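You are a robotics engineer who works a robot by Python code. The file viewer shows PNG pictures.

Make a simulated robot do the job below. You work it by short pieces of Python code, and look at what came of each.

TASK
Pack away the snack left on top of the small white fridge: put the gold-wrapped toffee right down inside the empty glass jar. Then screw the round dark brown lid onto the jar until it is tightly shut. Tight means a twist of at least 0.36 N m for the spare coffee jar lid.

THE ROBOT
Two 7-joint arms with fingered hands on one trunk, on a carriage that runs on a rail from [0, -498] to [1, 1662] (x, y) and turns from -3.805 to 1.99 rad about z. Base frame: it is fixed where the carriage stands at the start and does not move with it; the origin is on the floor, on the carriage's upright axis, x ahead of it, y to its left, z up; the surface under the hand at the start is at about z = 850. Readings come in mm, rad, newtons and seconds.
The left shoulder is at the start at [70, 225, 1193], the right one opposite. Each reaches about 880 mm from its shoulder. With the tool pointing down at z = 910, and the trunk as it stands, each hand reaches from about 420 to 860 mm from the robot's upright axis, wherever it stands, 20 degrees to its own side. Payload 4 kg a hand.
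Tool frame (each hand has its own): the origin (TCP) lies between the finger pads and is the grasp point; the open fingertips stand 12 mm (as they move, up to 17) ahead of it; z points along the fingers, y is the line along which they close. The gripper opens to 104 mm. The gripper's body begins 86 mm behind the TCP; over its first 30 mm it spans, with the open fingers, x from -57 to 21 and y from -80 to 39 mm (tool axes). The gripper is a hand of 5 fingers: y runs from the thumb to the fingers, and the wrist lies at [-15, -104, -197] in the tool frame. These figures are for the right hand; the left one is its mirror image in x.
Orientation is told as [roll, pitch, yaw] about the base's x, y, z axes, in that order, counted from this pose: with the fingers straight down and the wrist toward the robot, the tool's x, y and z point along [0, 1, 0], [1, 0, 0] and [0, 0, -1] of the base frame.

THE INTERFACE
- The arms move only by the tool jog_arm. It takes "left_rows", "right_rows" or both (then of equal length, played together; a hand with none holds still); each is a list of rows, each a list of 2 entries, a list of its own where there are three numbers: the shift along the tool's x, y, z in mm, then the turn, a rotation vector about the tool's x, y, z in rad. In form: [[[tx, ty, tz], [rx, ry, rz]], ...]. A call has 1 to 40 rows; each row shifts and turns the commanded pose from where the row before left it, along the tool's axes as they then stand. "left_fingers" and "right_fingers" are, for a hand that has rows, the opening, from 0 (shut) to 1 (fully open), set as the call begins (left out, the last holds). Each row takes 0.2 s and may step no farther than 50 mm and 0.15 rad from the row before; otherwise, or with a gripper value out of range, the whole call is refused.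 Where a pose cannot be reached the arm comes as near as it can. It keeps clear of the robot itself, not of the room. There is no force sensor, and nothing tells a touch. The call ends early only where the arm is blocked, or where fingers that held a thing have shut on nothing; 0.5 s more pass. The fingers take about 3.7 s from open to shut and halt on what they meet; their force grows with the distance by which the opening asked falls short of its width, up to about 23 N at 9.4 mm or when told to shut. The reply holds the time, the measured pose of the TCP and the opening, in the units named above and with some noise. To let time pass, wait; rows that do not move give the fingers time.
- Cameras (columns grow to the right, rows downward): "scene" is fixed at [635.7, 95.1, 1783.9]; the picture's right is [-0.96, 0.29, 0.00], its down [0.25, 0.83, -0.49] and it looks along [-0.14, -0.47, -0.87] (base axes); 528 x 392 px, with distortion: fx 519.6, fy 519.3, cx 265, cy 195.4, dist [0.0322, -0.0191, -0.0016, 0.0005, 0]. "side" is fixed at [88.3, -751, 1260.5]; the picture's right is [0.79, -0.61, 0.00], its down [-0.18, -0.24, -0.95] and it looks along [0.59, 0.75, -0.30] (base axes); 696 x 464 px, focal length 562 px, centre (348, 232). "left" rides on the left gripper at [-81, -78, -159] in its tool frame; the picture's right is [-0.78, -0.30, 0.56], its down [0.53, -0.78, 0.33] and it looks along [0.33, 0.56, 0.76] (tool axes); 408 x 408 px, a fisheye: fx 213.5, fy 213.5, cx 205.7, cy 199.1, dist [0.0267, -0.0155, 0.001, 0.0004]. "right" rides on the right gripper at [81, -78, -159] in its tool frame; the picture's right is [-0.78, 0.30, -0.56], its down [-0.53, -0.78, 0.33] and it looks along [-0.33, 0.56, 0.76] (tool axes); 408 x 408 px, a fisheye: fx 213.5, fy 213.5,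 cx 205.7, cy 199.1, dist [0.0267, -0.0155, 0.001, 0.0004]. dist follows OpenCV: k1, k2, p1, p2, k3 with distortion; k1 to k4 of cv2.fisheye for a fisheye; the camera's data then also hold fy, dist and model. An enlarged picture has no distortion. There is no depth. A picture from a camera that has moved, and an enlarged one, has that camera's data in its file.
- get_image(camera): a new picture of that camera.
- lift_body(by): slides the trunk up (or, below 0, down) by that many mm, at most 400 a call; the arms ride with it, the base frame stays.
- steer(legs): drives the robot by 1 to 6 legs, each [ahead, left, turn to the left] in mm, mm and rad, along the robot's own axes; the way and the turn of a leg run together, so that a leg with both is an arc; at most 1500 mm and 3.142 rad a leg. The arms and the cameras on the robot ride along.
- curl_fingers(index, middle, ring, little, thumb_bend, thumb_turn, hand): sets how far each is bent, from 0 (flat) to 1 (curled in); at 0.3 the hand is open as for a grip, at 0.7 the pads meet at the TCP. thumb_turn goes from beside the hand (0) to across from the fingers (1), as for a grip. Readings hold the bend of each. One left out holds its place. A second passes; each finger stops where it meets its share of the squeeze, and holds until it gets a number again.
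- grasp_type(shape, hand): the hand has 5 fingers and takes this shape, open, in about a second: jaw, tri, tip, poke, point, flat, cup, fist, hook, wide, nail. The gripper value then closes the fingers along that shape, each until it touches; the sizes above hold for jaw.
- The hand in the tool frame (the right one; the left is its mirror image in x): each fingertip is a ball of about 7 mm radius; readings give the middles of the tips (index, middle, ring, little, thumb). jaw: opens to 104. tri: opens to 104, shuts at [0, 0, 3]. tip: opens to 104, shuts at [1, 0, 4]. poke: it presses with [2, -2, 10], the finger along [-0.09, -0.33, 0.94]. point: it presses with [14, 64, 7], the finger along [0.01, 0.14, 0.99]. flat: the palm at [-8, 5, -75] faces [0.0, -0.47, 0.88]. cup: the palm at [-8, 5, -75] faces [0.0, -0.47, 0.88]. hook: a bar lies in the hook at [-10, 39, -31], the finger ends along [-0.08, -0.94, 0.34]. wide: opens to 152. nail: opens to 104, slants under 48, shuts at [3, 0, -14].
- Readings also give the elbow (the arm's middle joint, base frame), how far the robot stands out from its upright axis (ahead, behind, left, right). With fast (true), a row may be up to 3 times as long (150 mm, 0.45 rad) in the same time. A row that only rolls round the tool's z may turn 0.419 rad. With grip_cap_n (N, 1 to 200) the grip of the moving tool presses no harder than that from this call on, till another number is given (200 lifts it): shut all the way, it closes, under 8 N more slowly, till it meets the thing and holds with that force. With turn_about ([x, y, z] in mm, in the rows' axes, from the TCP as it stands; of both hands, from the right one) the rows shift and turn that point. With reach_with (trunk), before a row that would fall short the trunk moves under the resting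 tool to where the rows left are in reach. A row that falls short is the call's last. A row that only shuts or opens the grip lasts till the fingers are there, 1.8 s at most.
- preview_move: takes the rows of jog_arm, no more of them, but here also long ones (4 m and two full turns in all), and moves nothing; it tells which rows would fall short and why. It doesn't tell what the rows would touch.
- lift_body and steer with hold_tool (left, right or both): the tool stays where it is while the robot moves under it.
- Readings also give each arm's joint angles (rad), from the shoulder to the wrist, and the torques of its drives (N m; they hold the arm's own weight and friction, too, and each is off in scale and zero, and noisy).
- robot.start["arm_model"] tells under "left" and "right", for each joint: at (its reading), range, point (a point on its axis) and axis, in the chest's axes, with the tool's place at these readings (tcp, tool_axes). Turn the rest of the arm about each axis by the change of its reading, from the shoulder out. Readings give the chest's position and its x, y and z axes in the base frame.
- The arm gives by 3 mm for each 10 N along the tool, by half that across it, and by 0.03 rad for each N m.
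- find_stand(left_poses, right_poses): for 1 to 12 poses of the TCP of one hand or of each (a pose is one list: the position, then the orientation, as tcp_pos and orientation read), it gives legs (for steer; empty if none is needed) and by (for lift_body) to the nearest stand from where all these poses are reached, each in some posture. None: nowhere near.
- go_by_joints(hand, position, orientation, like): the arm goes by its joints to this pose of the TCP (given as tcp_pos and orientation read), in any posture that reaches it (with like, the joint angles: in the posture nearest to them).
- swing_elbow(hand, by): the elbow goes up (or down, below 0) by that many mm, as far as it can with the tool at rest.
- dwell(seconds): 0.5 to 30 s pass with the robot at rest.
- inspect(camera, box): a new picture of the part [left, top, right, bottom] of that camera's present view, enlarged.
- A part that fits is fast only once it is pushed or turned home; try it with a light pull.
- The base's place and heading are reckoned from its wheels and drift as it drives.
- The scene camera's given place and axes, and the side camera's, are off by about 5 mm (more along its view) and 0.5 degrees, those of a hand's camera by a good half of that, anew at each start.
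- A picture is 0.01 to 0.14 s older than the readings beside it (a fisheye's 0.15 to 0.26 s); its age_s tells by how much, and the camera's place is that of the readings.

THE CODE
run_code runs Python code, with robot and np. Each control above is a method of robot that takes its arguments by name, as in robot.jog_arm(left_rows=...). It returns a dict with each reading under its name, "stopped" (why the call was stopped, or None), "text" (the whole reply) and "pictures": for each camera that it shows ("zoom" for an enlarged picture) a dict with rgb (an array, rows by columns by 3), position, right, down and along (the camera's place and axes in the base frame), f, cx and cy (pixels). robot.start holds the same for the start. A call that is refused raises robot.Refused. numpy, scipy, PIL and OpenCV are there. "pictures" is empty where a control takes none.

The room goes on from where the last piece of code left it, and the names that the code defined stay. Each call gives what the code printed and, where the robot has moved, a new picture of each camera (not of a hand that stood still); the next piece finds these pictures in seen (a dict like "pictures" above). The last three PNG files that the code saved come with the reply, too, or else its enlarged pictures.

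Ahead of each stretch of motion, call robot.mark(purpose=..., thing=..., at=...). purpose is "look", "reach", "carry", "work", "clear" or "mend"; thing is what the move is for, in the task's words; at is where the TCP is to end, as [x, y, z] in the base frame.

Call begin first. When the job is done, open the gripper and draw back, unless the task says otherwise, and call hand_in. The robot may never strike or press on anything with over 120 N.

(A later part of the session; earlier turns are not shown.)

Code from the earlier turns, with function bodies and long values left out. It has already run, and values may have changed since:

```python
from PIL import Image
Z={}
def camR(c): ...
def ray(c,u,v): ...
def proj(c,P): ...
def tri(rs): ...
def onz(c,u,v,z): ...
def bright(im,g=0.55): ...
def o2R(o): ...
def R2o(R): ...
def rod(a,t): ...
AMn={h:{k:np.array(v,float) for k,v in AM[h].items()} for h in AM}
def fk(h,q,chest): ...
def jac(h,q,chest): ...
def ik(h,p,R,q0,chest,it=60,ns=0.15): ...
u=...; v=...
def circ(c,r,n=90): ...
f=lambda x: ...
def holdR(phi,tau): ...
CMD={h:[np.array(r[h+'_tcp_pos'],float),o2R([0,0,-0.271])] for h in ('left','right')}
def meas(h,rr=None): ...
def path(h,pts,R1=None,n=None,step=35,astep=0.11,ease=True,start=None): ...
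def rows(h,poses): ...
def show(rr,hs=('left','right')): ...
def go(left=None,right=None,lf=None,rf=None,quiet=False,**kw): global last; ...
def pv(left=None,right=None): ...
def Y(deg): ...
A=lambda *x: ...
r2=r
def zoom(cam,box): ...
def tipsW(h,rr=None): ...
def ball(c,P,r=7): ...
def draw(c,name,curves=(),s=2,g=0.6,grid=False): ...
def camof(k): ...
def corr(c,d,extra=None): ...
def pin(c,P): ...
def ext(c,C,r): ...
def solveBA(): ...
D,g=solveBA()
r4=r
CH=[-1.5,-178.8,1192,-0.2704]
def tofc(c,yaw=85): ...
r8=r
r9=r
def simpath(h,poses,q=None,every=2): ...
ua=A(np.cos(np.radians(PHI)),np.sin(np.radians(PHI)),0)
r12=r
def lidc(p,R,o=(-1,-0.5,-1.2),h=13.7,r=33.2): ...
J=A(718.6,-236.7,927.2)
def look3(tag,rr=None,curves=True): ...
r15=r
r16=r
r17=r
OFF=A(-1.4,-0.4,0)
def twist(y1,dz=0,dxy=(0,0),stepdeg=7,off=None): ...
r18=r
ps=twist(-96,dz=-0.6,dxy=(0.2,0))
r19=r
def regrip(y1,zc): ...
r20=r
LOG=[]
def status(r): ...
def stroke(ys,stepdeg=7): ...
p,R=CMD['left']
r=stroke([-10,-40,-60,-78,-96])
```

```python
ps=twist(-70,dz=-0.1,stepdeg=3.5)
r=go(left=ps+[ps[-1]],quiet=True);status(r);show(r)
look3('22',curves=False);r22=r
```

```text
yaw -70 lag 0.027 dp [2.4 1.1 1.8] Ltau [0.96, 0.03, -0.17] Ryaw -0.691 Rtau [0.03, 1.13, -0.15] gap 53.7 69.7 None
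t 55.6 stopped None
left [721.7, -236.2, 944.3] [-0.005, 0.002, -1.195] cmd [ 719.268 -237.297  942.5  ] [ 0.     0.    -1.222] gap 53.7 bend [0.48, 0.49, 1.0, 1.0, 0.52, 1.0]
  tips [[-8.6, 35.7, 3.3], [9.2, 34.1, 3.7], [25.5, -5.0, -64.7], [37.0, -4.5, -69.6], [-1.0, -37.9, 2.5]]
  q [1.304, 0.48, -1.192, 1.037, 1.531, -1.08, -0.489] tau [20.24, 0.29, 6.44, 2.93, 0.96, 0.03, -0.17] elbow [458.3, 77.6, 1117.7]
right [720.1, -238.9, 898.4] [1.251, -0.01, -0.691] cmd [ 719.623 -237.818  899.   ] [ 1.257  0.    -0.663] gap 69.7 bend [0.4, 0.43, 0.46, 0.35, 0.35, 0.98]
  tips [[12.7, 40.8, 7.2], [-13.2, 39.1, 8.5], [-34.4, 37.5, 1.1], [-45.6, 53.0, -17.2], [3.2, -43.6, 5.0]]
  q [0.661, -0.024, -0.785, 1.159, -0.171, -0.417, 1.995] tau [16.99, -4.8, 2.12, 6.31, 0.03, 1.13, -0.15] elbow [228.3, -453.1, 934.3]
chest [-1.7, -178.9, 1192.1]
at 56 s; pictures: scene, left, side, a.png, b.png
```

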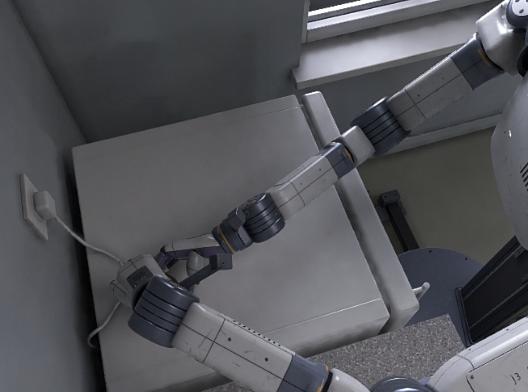

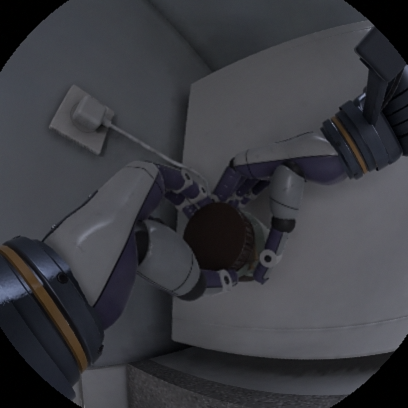

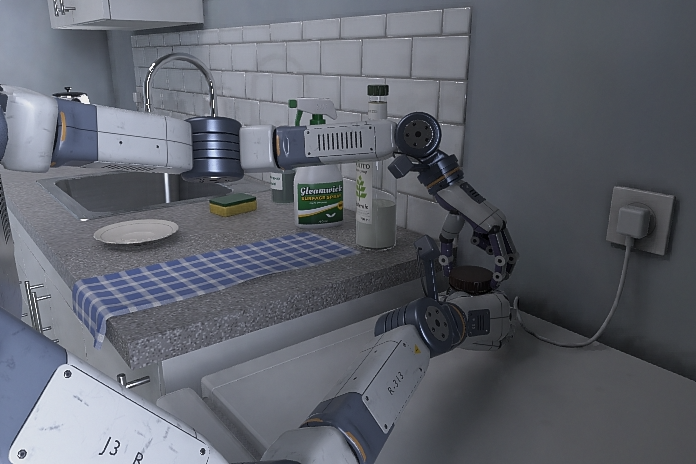

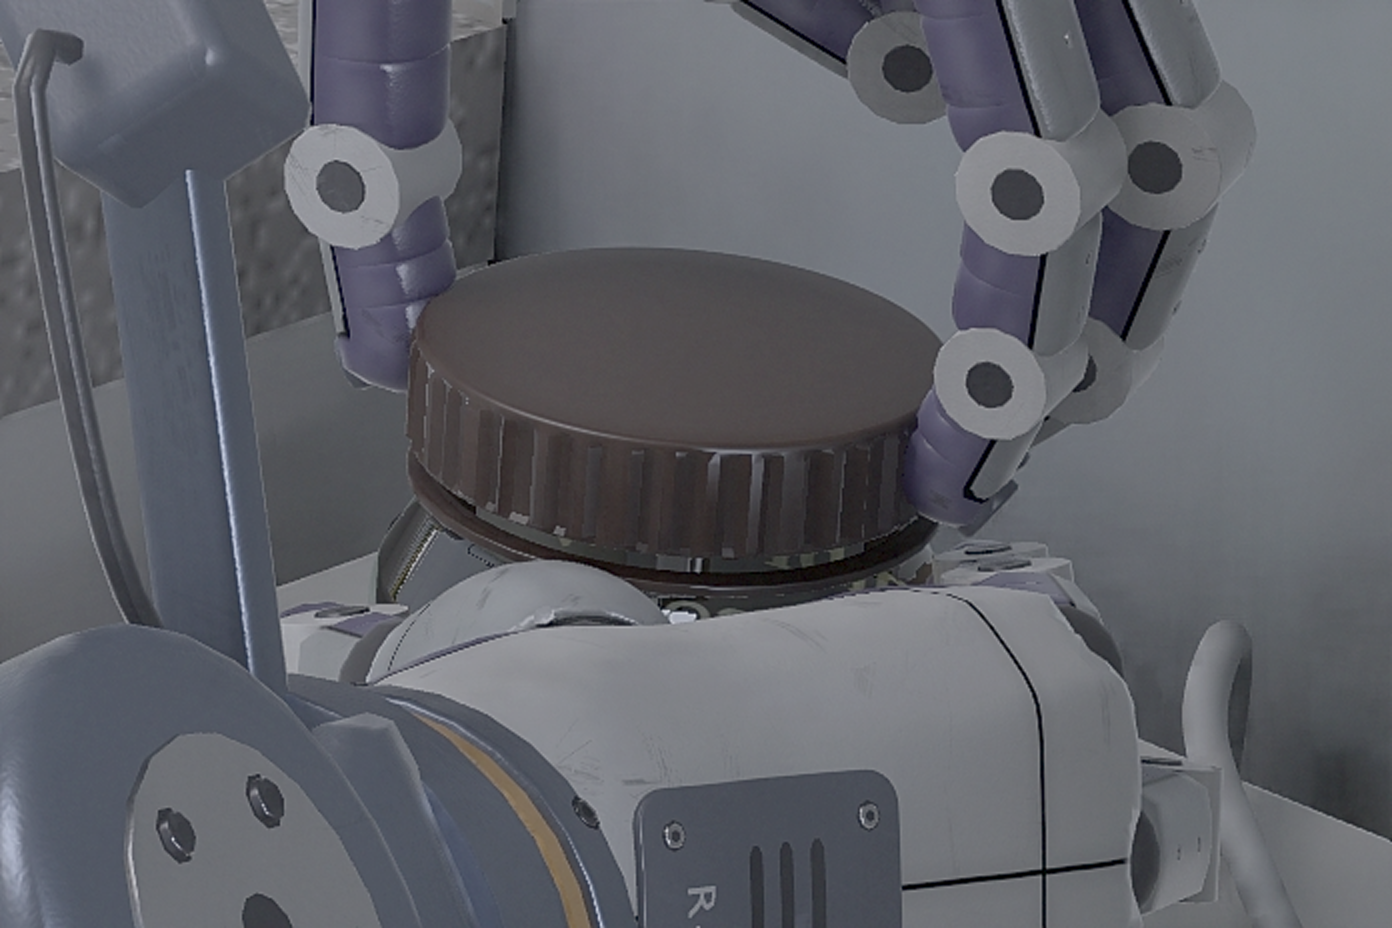

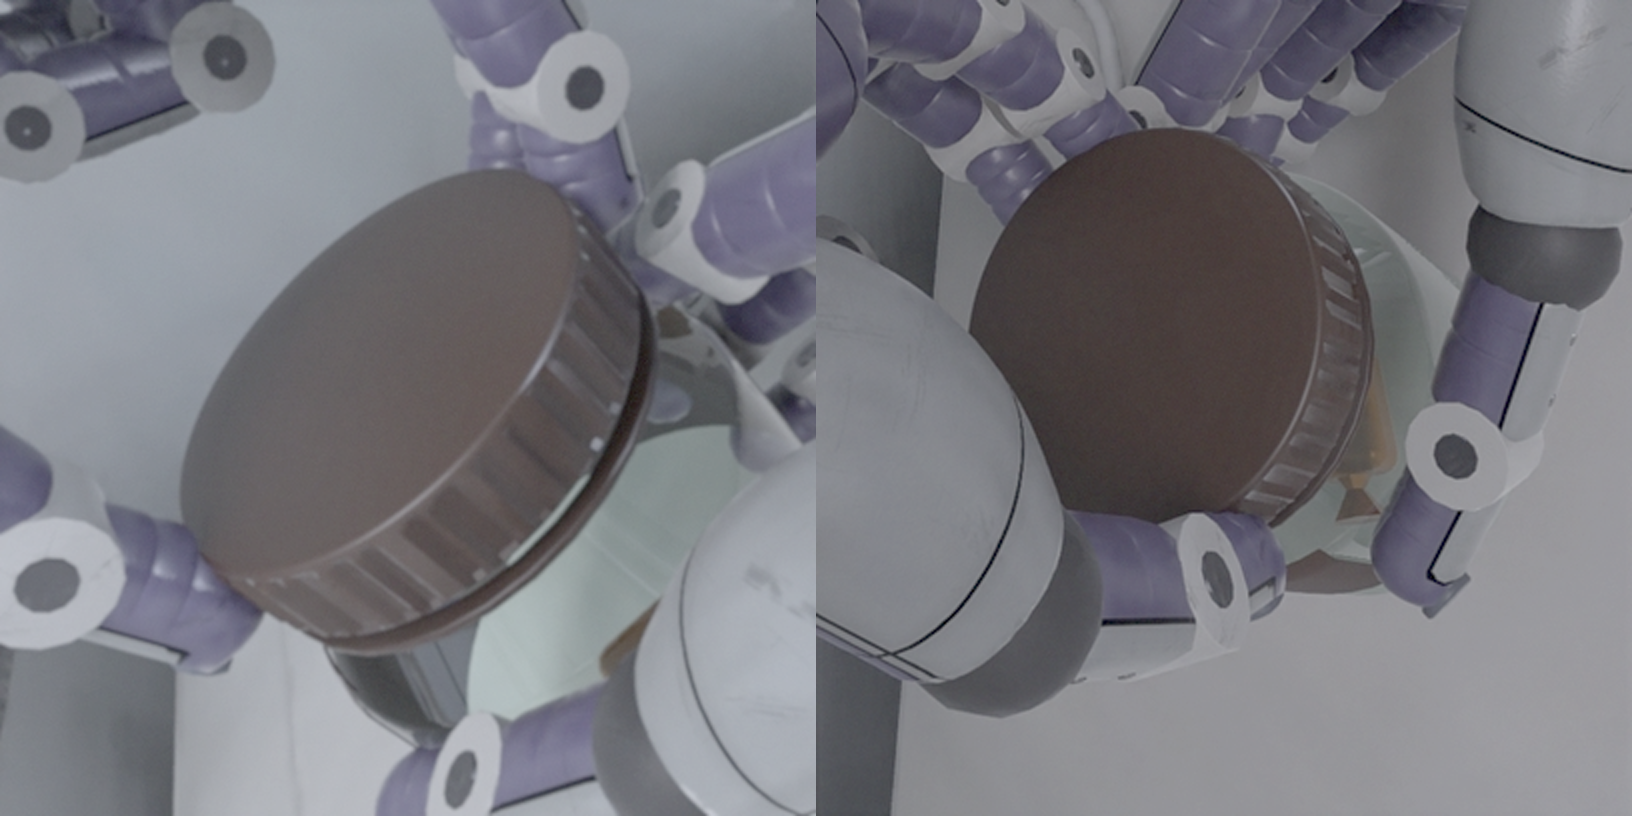

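```python
from scipy.ndimage import map_coordinates
def unwrap(c,C,r,a0,a1,z0,z1,n=1400,m=110):
    a=np.radians(np.linspace(a0,a1,n));z=np.linspace(z1,z0,m);aa,zz=np.meshgrid(a,z)
    P=np.c_[C[0]+r*np.cos(aa).ravel(),C[1]+r*np.sin(aa).ravel(),zz.ravel()];uv=pin(c,P)
    return np.dstack([map_coordinates(c['rgb'][:,:,k].astype(float),[uv[:,1],uv[:,0]],order=1).reshape(m,n) for k in range(3)])
ims=[]
c0=corr(Z['r20'],D['right'])
for t in ['19','20','21','22']:
    c=dict(c0);c['rgb']=Z['r'+t]['rgb'];ims.append(np.clip(unwrap(c,J,33.4,130,250,924,947)*3.5,0,255))
c0=corr(Z['l21'],D['left'])
for t in ['21','22']:
    c=dict(c0);c['rgb']=Z['l'+t]['rgb'];ims.append(np.clip(unwrap(c,J+[0,0,0],33.4,106,226,924,947)*3.5,0,255))
Image.fromarray(np.vstack(ims).astype(np.uint8)).save('a.png')
# gravity fit for the left arm from free-air readings
def gravreg(h,q):
    m=AMn[h];R=np.eye(3);t=np.zeros(3);P=[];Ax=[];Rs=[]
    for i in range(7):
        P.append(R@m['point'][i]+t);Ax.append(R@m['axis'][i]);Ri=rod(m['axis'][i],q[i]-m['at'][i]);t=t+R@(m['point'][i]-Ri@m['point'][i]);R=R@Ri;Rs.append(R)
    G=np.zeros((7,28))
    for j in range(7):
        for i in range(j,7):
            for k in range(3):G[j,3*i+k]=Ax[j]@np.cross(Rs[i][:,k],[0,0,1])
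        G[j,21+j]=1
    return G
sg=A(.5,.4,.25,.4,.08,.1,.035)
free=[robot.start,r2,r4,r8,r9,r12,r15,r16,r20]
G=np.vstack([gravreg('left',x['left_joint angles'])/sg[:,None] for x in free]);y=np.concatenate([np.array(x['left_joint torques'])/sg for x in free])
reg=np.diag(np.r_[np.full(21,1/10),1/(sg*2)])
w=np.linalg.lstsq(np.vstack([G,reg]),np.r_[y,np.zeros(28)],rcond=None)[0];print('rms',np.sqrt(np.mean((G@w-y)**2)))
for nm,x in [('17',r17),('18',r18),('19',r19)]+[(str(round(np.degrees(a))),b) for a,b in LOG]:
    q=x['left_joint angles'];e=np.array(x['left_joint torques'])-gravreg('left',q)@w
    _,_,Jm=jac('left',q,CH);Jm=Jm*A(.001,.001,.001,1,1,1)[:,None]
    M=np.vstack([Jm.T/sg[:,None],np.diag(1/A(8,8,10,.2,.2,2))]);W=np.linalg.lstsq(M,np.r_[e/sg,np.zeros(6)],rcond=None)[0]
    print(nm,'ext',e.round(2),'wrench',W.round(2),'sd Mz',np.sqrt(np.linalg.inv(M.T@M)[5,5]).round(2))
```

```text
rms 0.6371633222935428
17 ext [-3.17  0.47 -0.49 -0.44  0.48 -0.23 -0.04] wrench [-1.1   0.91 -4.16 -0.03 -0.01  0.04] sd Mz 0.11
18 ext [-2.71 -0.46 -1.64 -0.26  0.34 -0.04 -0.05] wrench [ 0.56 -1.09 -4.69 -0.02 -0.   -0.08] sd Mz 0.09
19 ext [-1.44 -1.09 -0.95 -0.33 -0.19  0.19 -0.16] wrench [ 1.08 -1.89 -3.4   0.08  0.01 -0.14] sd Mz 0.11
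60 ext [-0.28  0.18  0.27  0.36 -0.03  0.16  0.02] wrench [ 0.48 -0.11 -0.14 -0.07 -0.01 -0.03] sd Mz 0.11
-10 ext [ 0.04 -0.78  0.44  0.84  0.22  0.24 -0.09] wrench [-1.12 -0.56  0.95 -0.06  0.   -0.18] sd Mz 0.09
-40 ext [-1.32 -1.66 -0.26  1.55  0.6   0.02 -0.19] wrench [-2.58 -1.16 -0.49 -0.05 -0.03 -0.35] sd Mz 0.09
-60 ext [-1.22 -2.26 -0.93  1.63  0.46 -0.53 -0.35] wrench [-3.08 -1.37 -1.11  0.18 -0.06 -0.46] sd Mz 0.1
-70 ext [ 0.25 -1.7   0.26  1.33  0.46 -0.51 -0.45] wrench [-2.42 -0.26  1.57  0.08  0.01 -0.66] sd Mz 0.11
at 56 s; pictures: a.png
```

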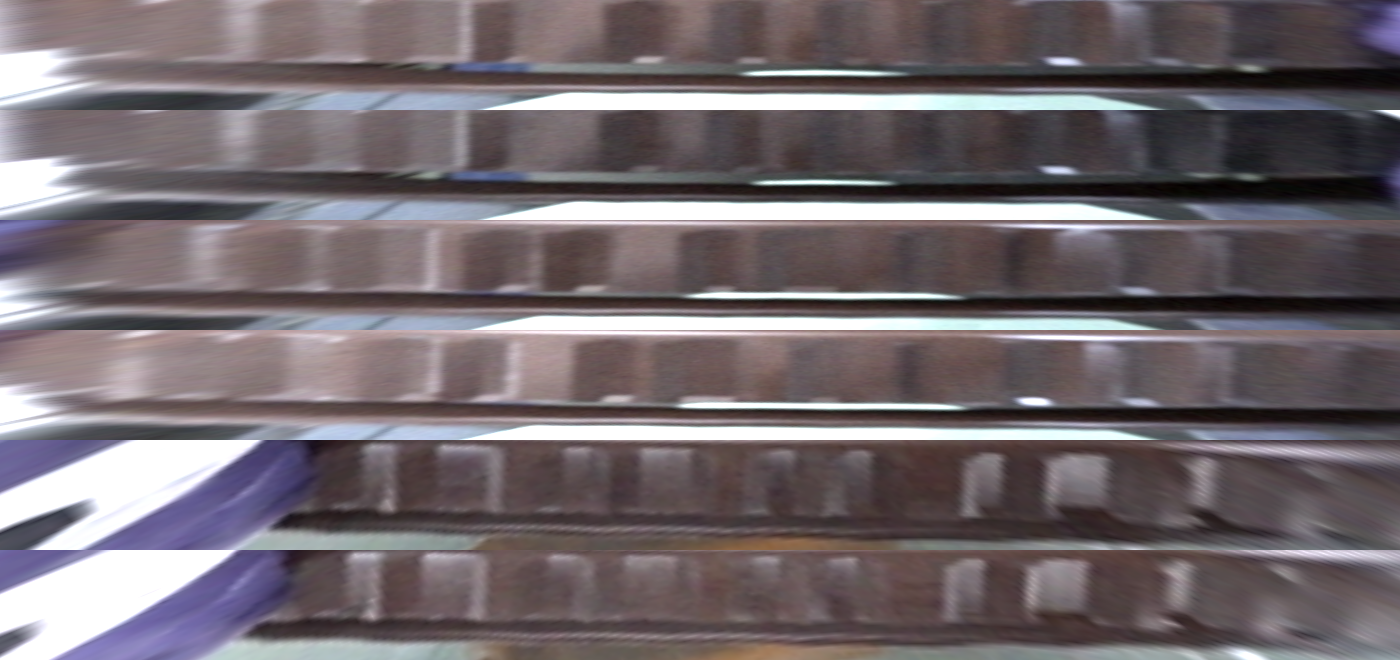

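```python
robot.mark(purpose='clear',thing='round dark brown lid',at=[590,-130,1060])
p,R=CMD['left']
r=go(left=[(p+[0,0,0.7],R),(p+[0,0,1.4],R)]+[(p+[0,0,1.8],R)]*3,lf=0.78,quiet=True);status(r);r23=r
for h in ('left','right'):
    e=np.array(r22[h+'_joint torques'])-np.array(r23[h+'_joint torques']);_,_,Jm=jac(h,r22[h+'_joint angles'],CH);Jm=Jm*A(.001,.001,.001,1,1,1)[:,None]
    M=np.vstack([Jm.T/sg[:,None],np.diag(1/A(8,8,10,.2,.2,2))]);print(h,e,np.linalg.lstsq(M,np.r_[e/sg,np.zeros(6)],rcond=None)[0].round(2),'spring-back torque',(r22[h+'_orientation'][2]-r23[h+'_orientation'][2])/0.03)
look3('23',curves=False)
c0=corr(Z['r20'],D['right']);ims=[]
for t in ['21','22','23']:
    c=dict(c0);c['rgb']=Z['r'+t]['rgb'];ims.append(np.clip(unwrap(c,J,33.4,130,250,924,947)*3.5,0,255))
Image.fromarray(np.vstack(ims).astype(np.uint8)).save('c.png')
```

```text
yaw -70 lag 0.006 dp [ 1.2  0.8 -0.2] Ltau [0.33, 0.8, 0.33] Ryaw -0.667 Rtau [-0.11, 0.78, -0.18] gap 82.1 69.7 None
left [ 0.29 -2.12  0.47  1.14  0.63 -0.77 -0.5 ] [-3.2   0.08  2.25  0.1   0.1  -0.81] spring-back torque 0.699999999999997
right [ 0.83 -0.04 -0.43  0.36  0.14  0.35  0.03] [ 0.11 -0.13  0.47  0.12  0.03  0.47] spring-back torque -0.799999999999997
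at 57 s; pictures: scene, left, side, a.png, b.png, c.png
```

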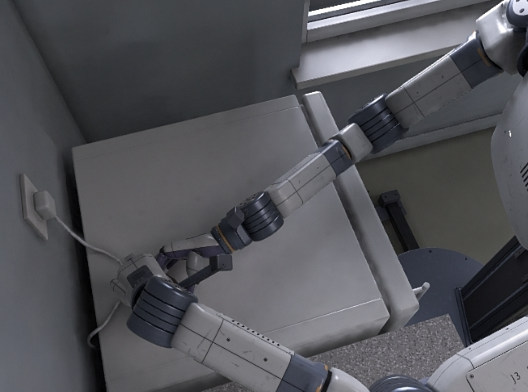

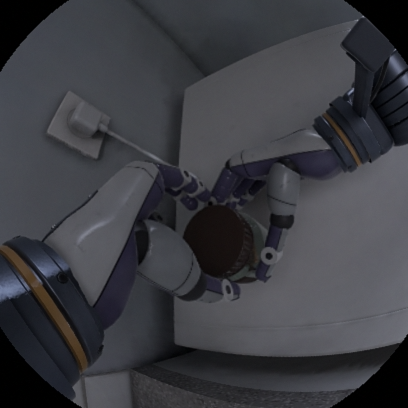

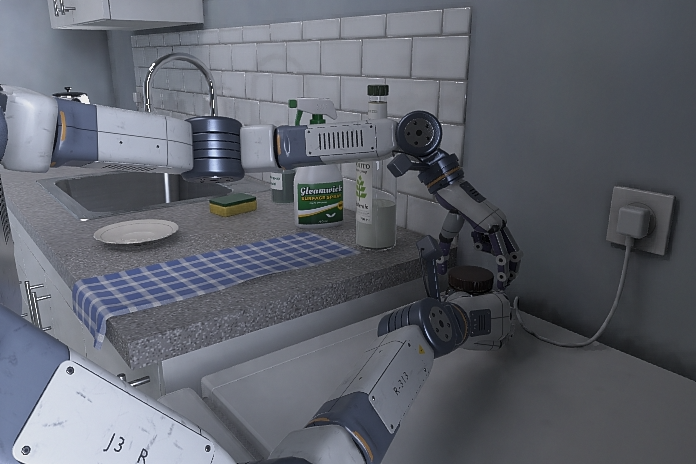

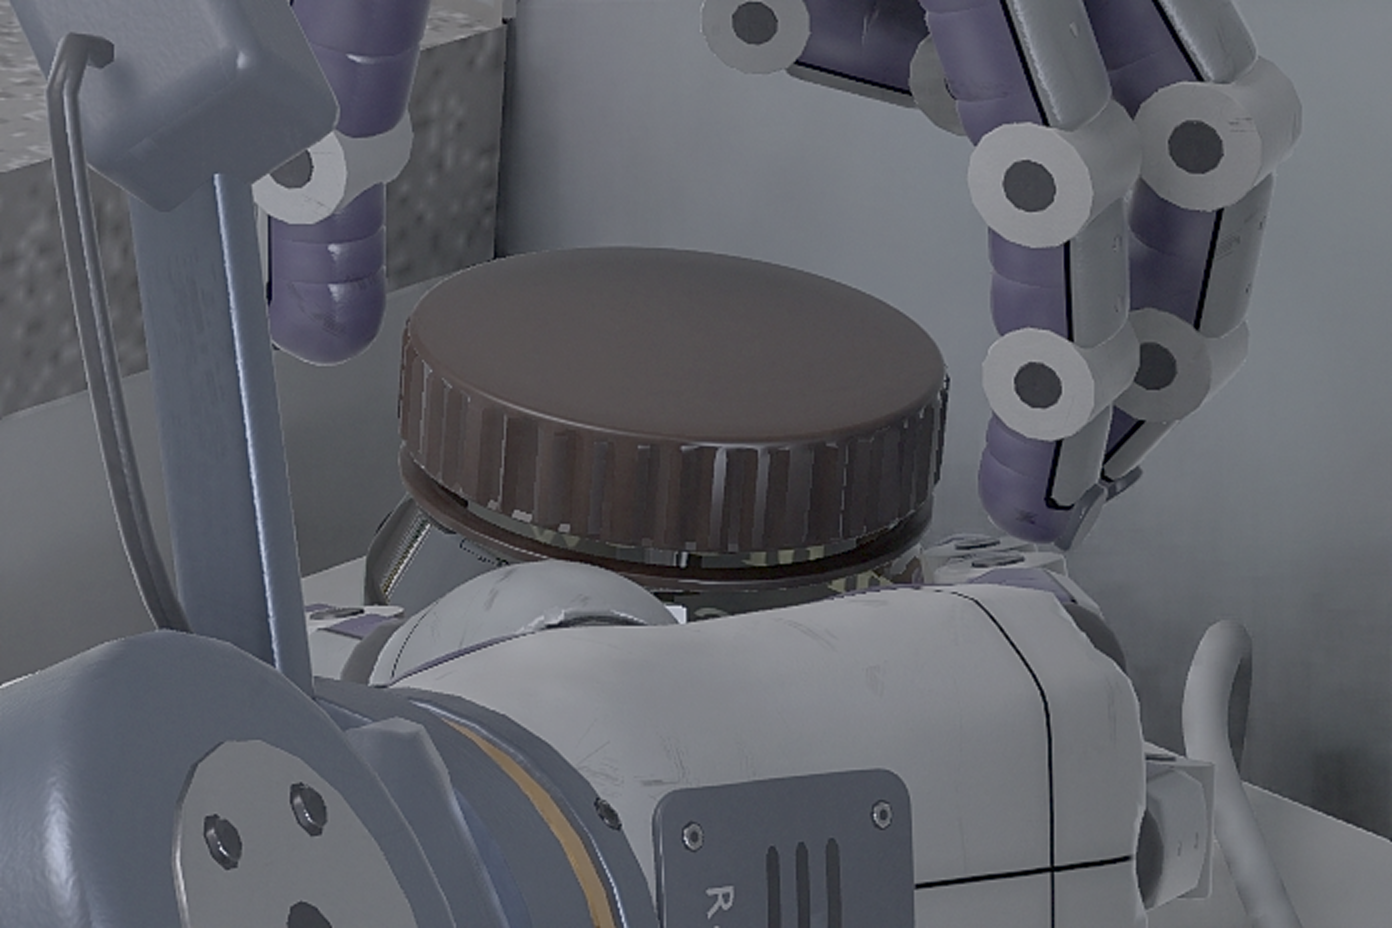

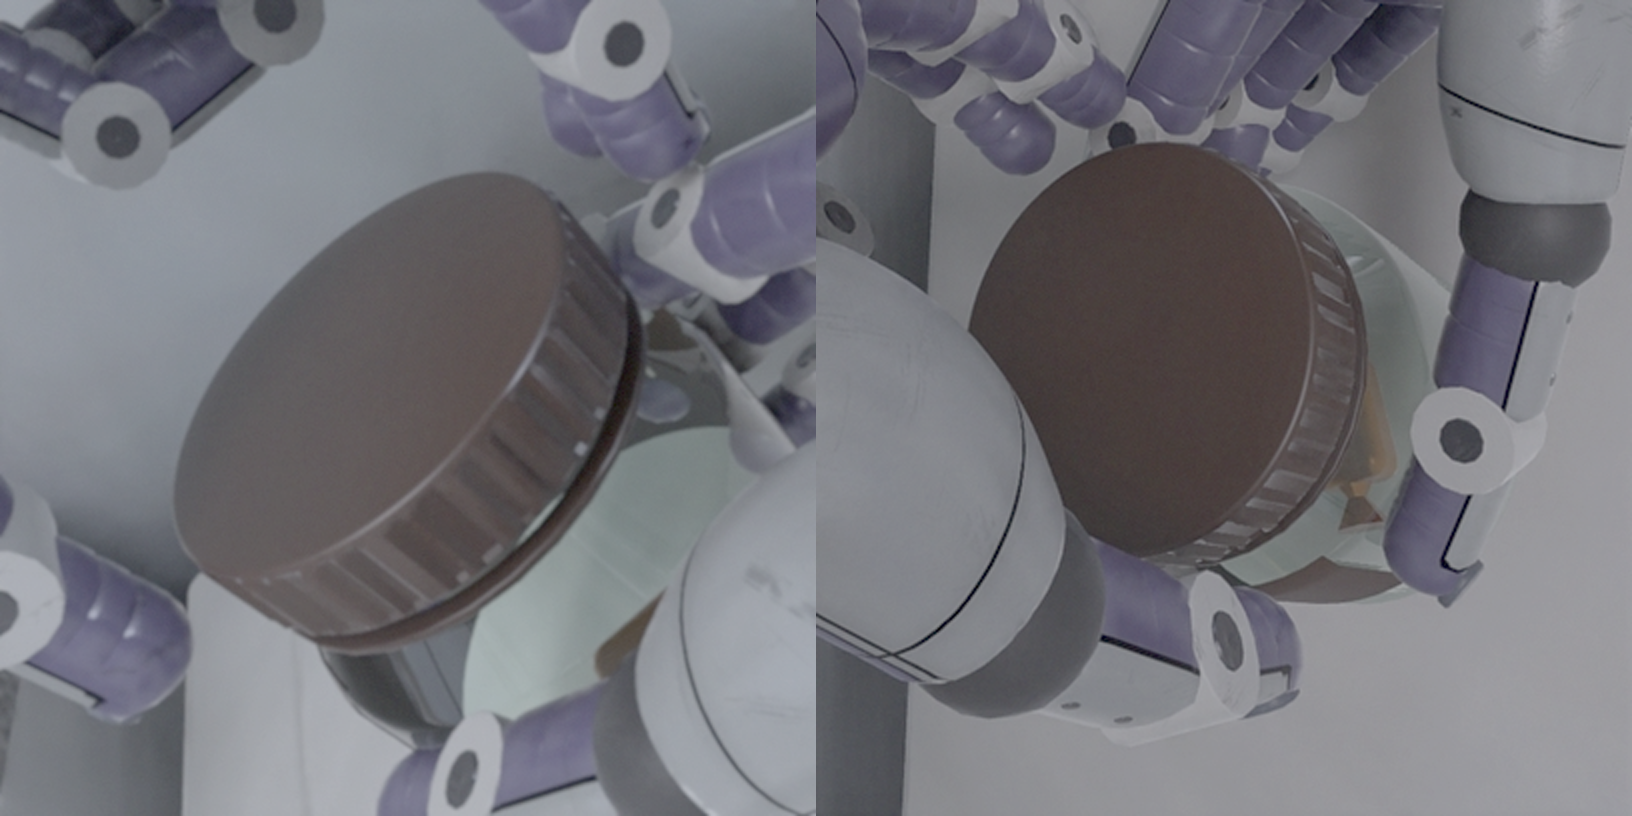

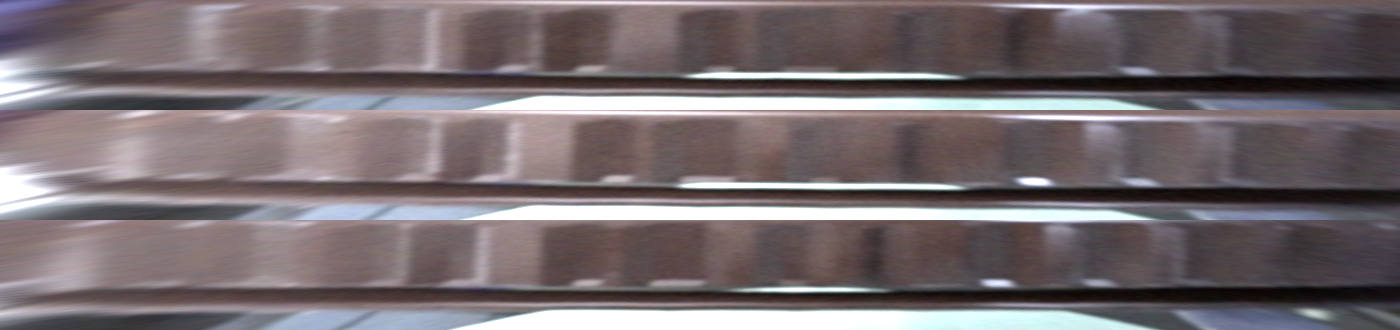

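```python
robot.mark(purpose='clear',thing='glass jar',at=[645,-333,935])
p,R=CMD['left']
r=go(left=path('left',p+[0,0,55],n=5),right=[tuple(CMD['right'])]*5,lf=1.0,rf=1.0,quiet=True)
print(r['right_finger_gap'],r['right_fingertips'])
if not r['stopped'] and r['right_finger_gap']>88:
    pr=CMD['right'][0]
    r=go(left=path('left',[610,-140,1060],Y(-45),n=8),right=path('right',[pr-55*ua+[0,0,8],pr-120*ua+[0,0,36]],n=8))
Z['s24']=zoom('scene',[115,255,215,335]);Z['r24']=zoom('right',[105,195,235,325]);c=seen['left'] if False else r['pictures']['left']
u,v=proj(c,[718,-236,900])[0];Z['l24']=zoom('left',[u-45,v-45,u+45,v+45])
draw(Z['s24'],'a.png');Image.fromarray(np.hstack([draw(Z['r24'],None),draw(Z['l24'],None)])).save('b.png')
```

```text
102.0 [[6.1, 58.6, 2.8], [-10.6, 59.6, 3.9], [-26.7, 58.8, 1.3], [-42.9, 57.4, -19.3], [0.0, -58.9, 2.0]]
t 61.1 stopped None
left [612.3, -140.7, 1060.9] [-0.002, 0.002, -0.774] cmd [ 610. -140. 1060.] [ 0.     0.    -0.785] gap 98.3 bend [0.3, 0.3, 0.95, 0.96, 0.34, 0.97]
  tips [[-9.2, 58.3, 3.4], [7.6, 58.9, 4.4], [25.6, -6.8, -55.5], [36.9, -7.8, -62.3], [0.3, -60.2, 0.8]]
  q [1.41, 0.935, -1.168, 1.836, 1.321, -1.258, 0.377] tau [15.52, 1.78, 6.94, -0.46, -0.09, 0.7, 0.19] elbow [404.3, 215.3, 1166.1]
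right [646.9, -330.6, 935.2] [1.254, -0.002, -0.665] cmd [ 645.744 -332.379  935.   ] [ 1.257  0.    -0.663] gap 103.1 bend [0.31, 0.3, 0.3, 0.3, 0.3, 0.97]
  tips [[5.9, 56.8, 3.0], [-10.6, 59.6, 3.9], [-26.7, 58.8, 1.3], [-42.9, 57.4, -19.3], [0.0, -58.9, 2.0]]
  q [0.599, 0.356, -0.827, 1.611, 0.086, -0.539, 1.967] tau [15.41, 0.1, 4.49, 5.52, -0.26, 1.06, -0.17] elbow [165.1, -566.6, 930.5]
chest [-1.5, -178.8, 1192.4]
Traceback (most recent call last):
  File "code40", line 9, in <module>
    Z['s24']=zoom('scene',[115,255,215,335]);Z['r24']=zoom('right',[105,195,235,325]);c=seen['left'] if False else r['pictures']['left']
                                                                                                                   ~~~~~~~~~~~~~^^^^^^^^
KeyError: 'left'
at 61 s; pictures: scene, right, left, side, 134_zoom.png, 135_zoom.png
```

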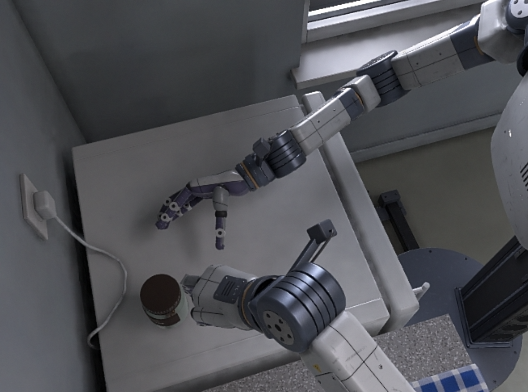

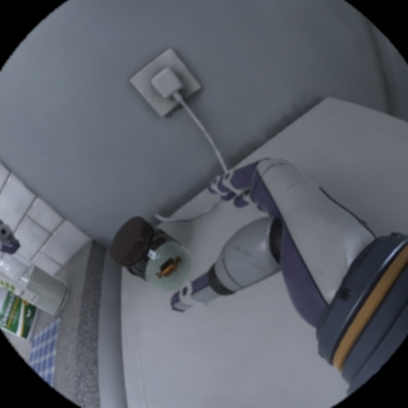

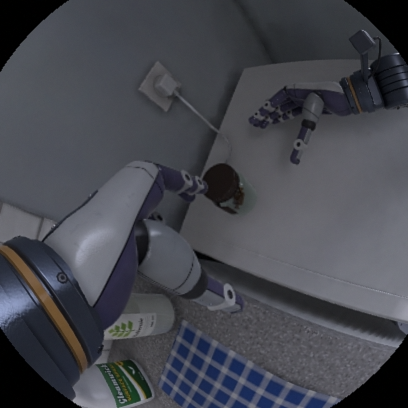

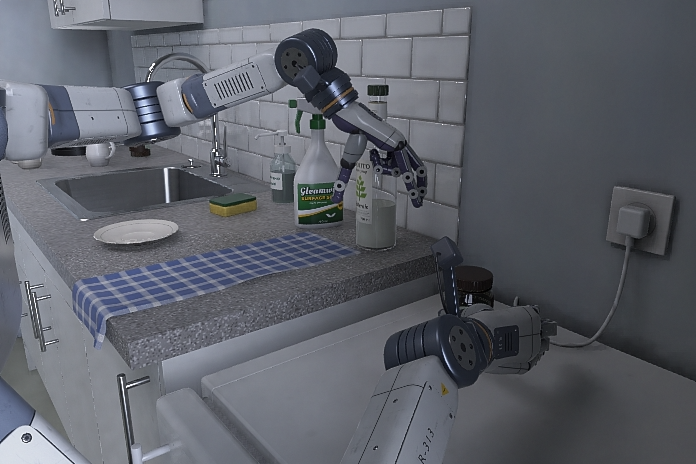

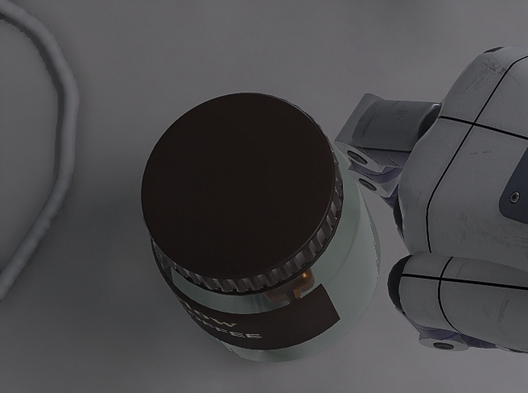

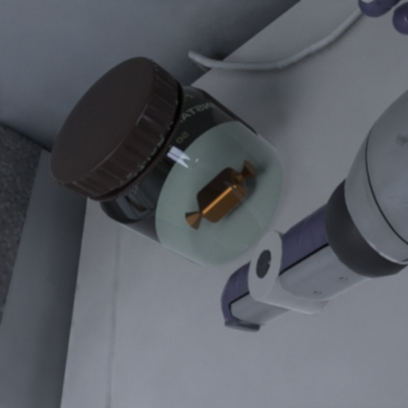

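Request:
hand_in()

```text
Handed in.
```

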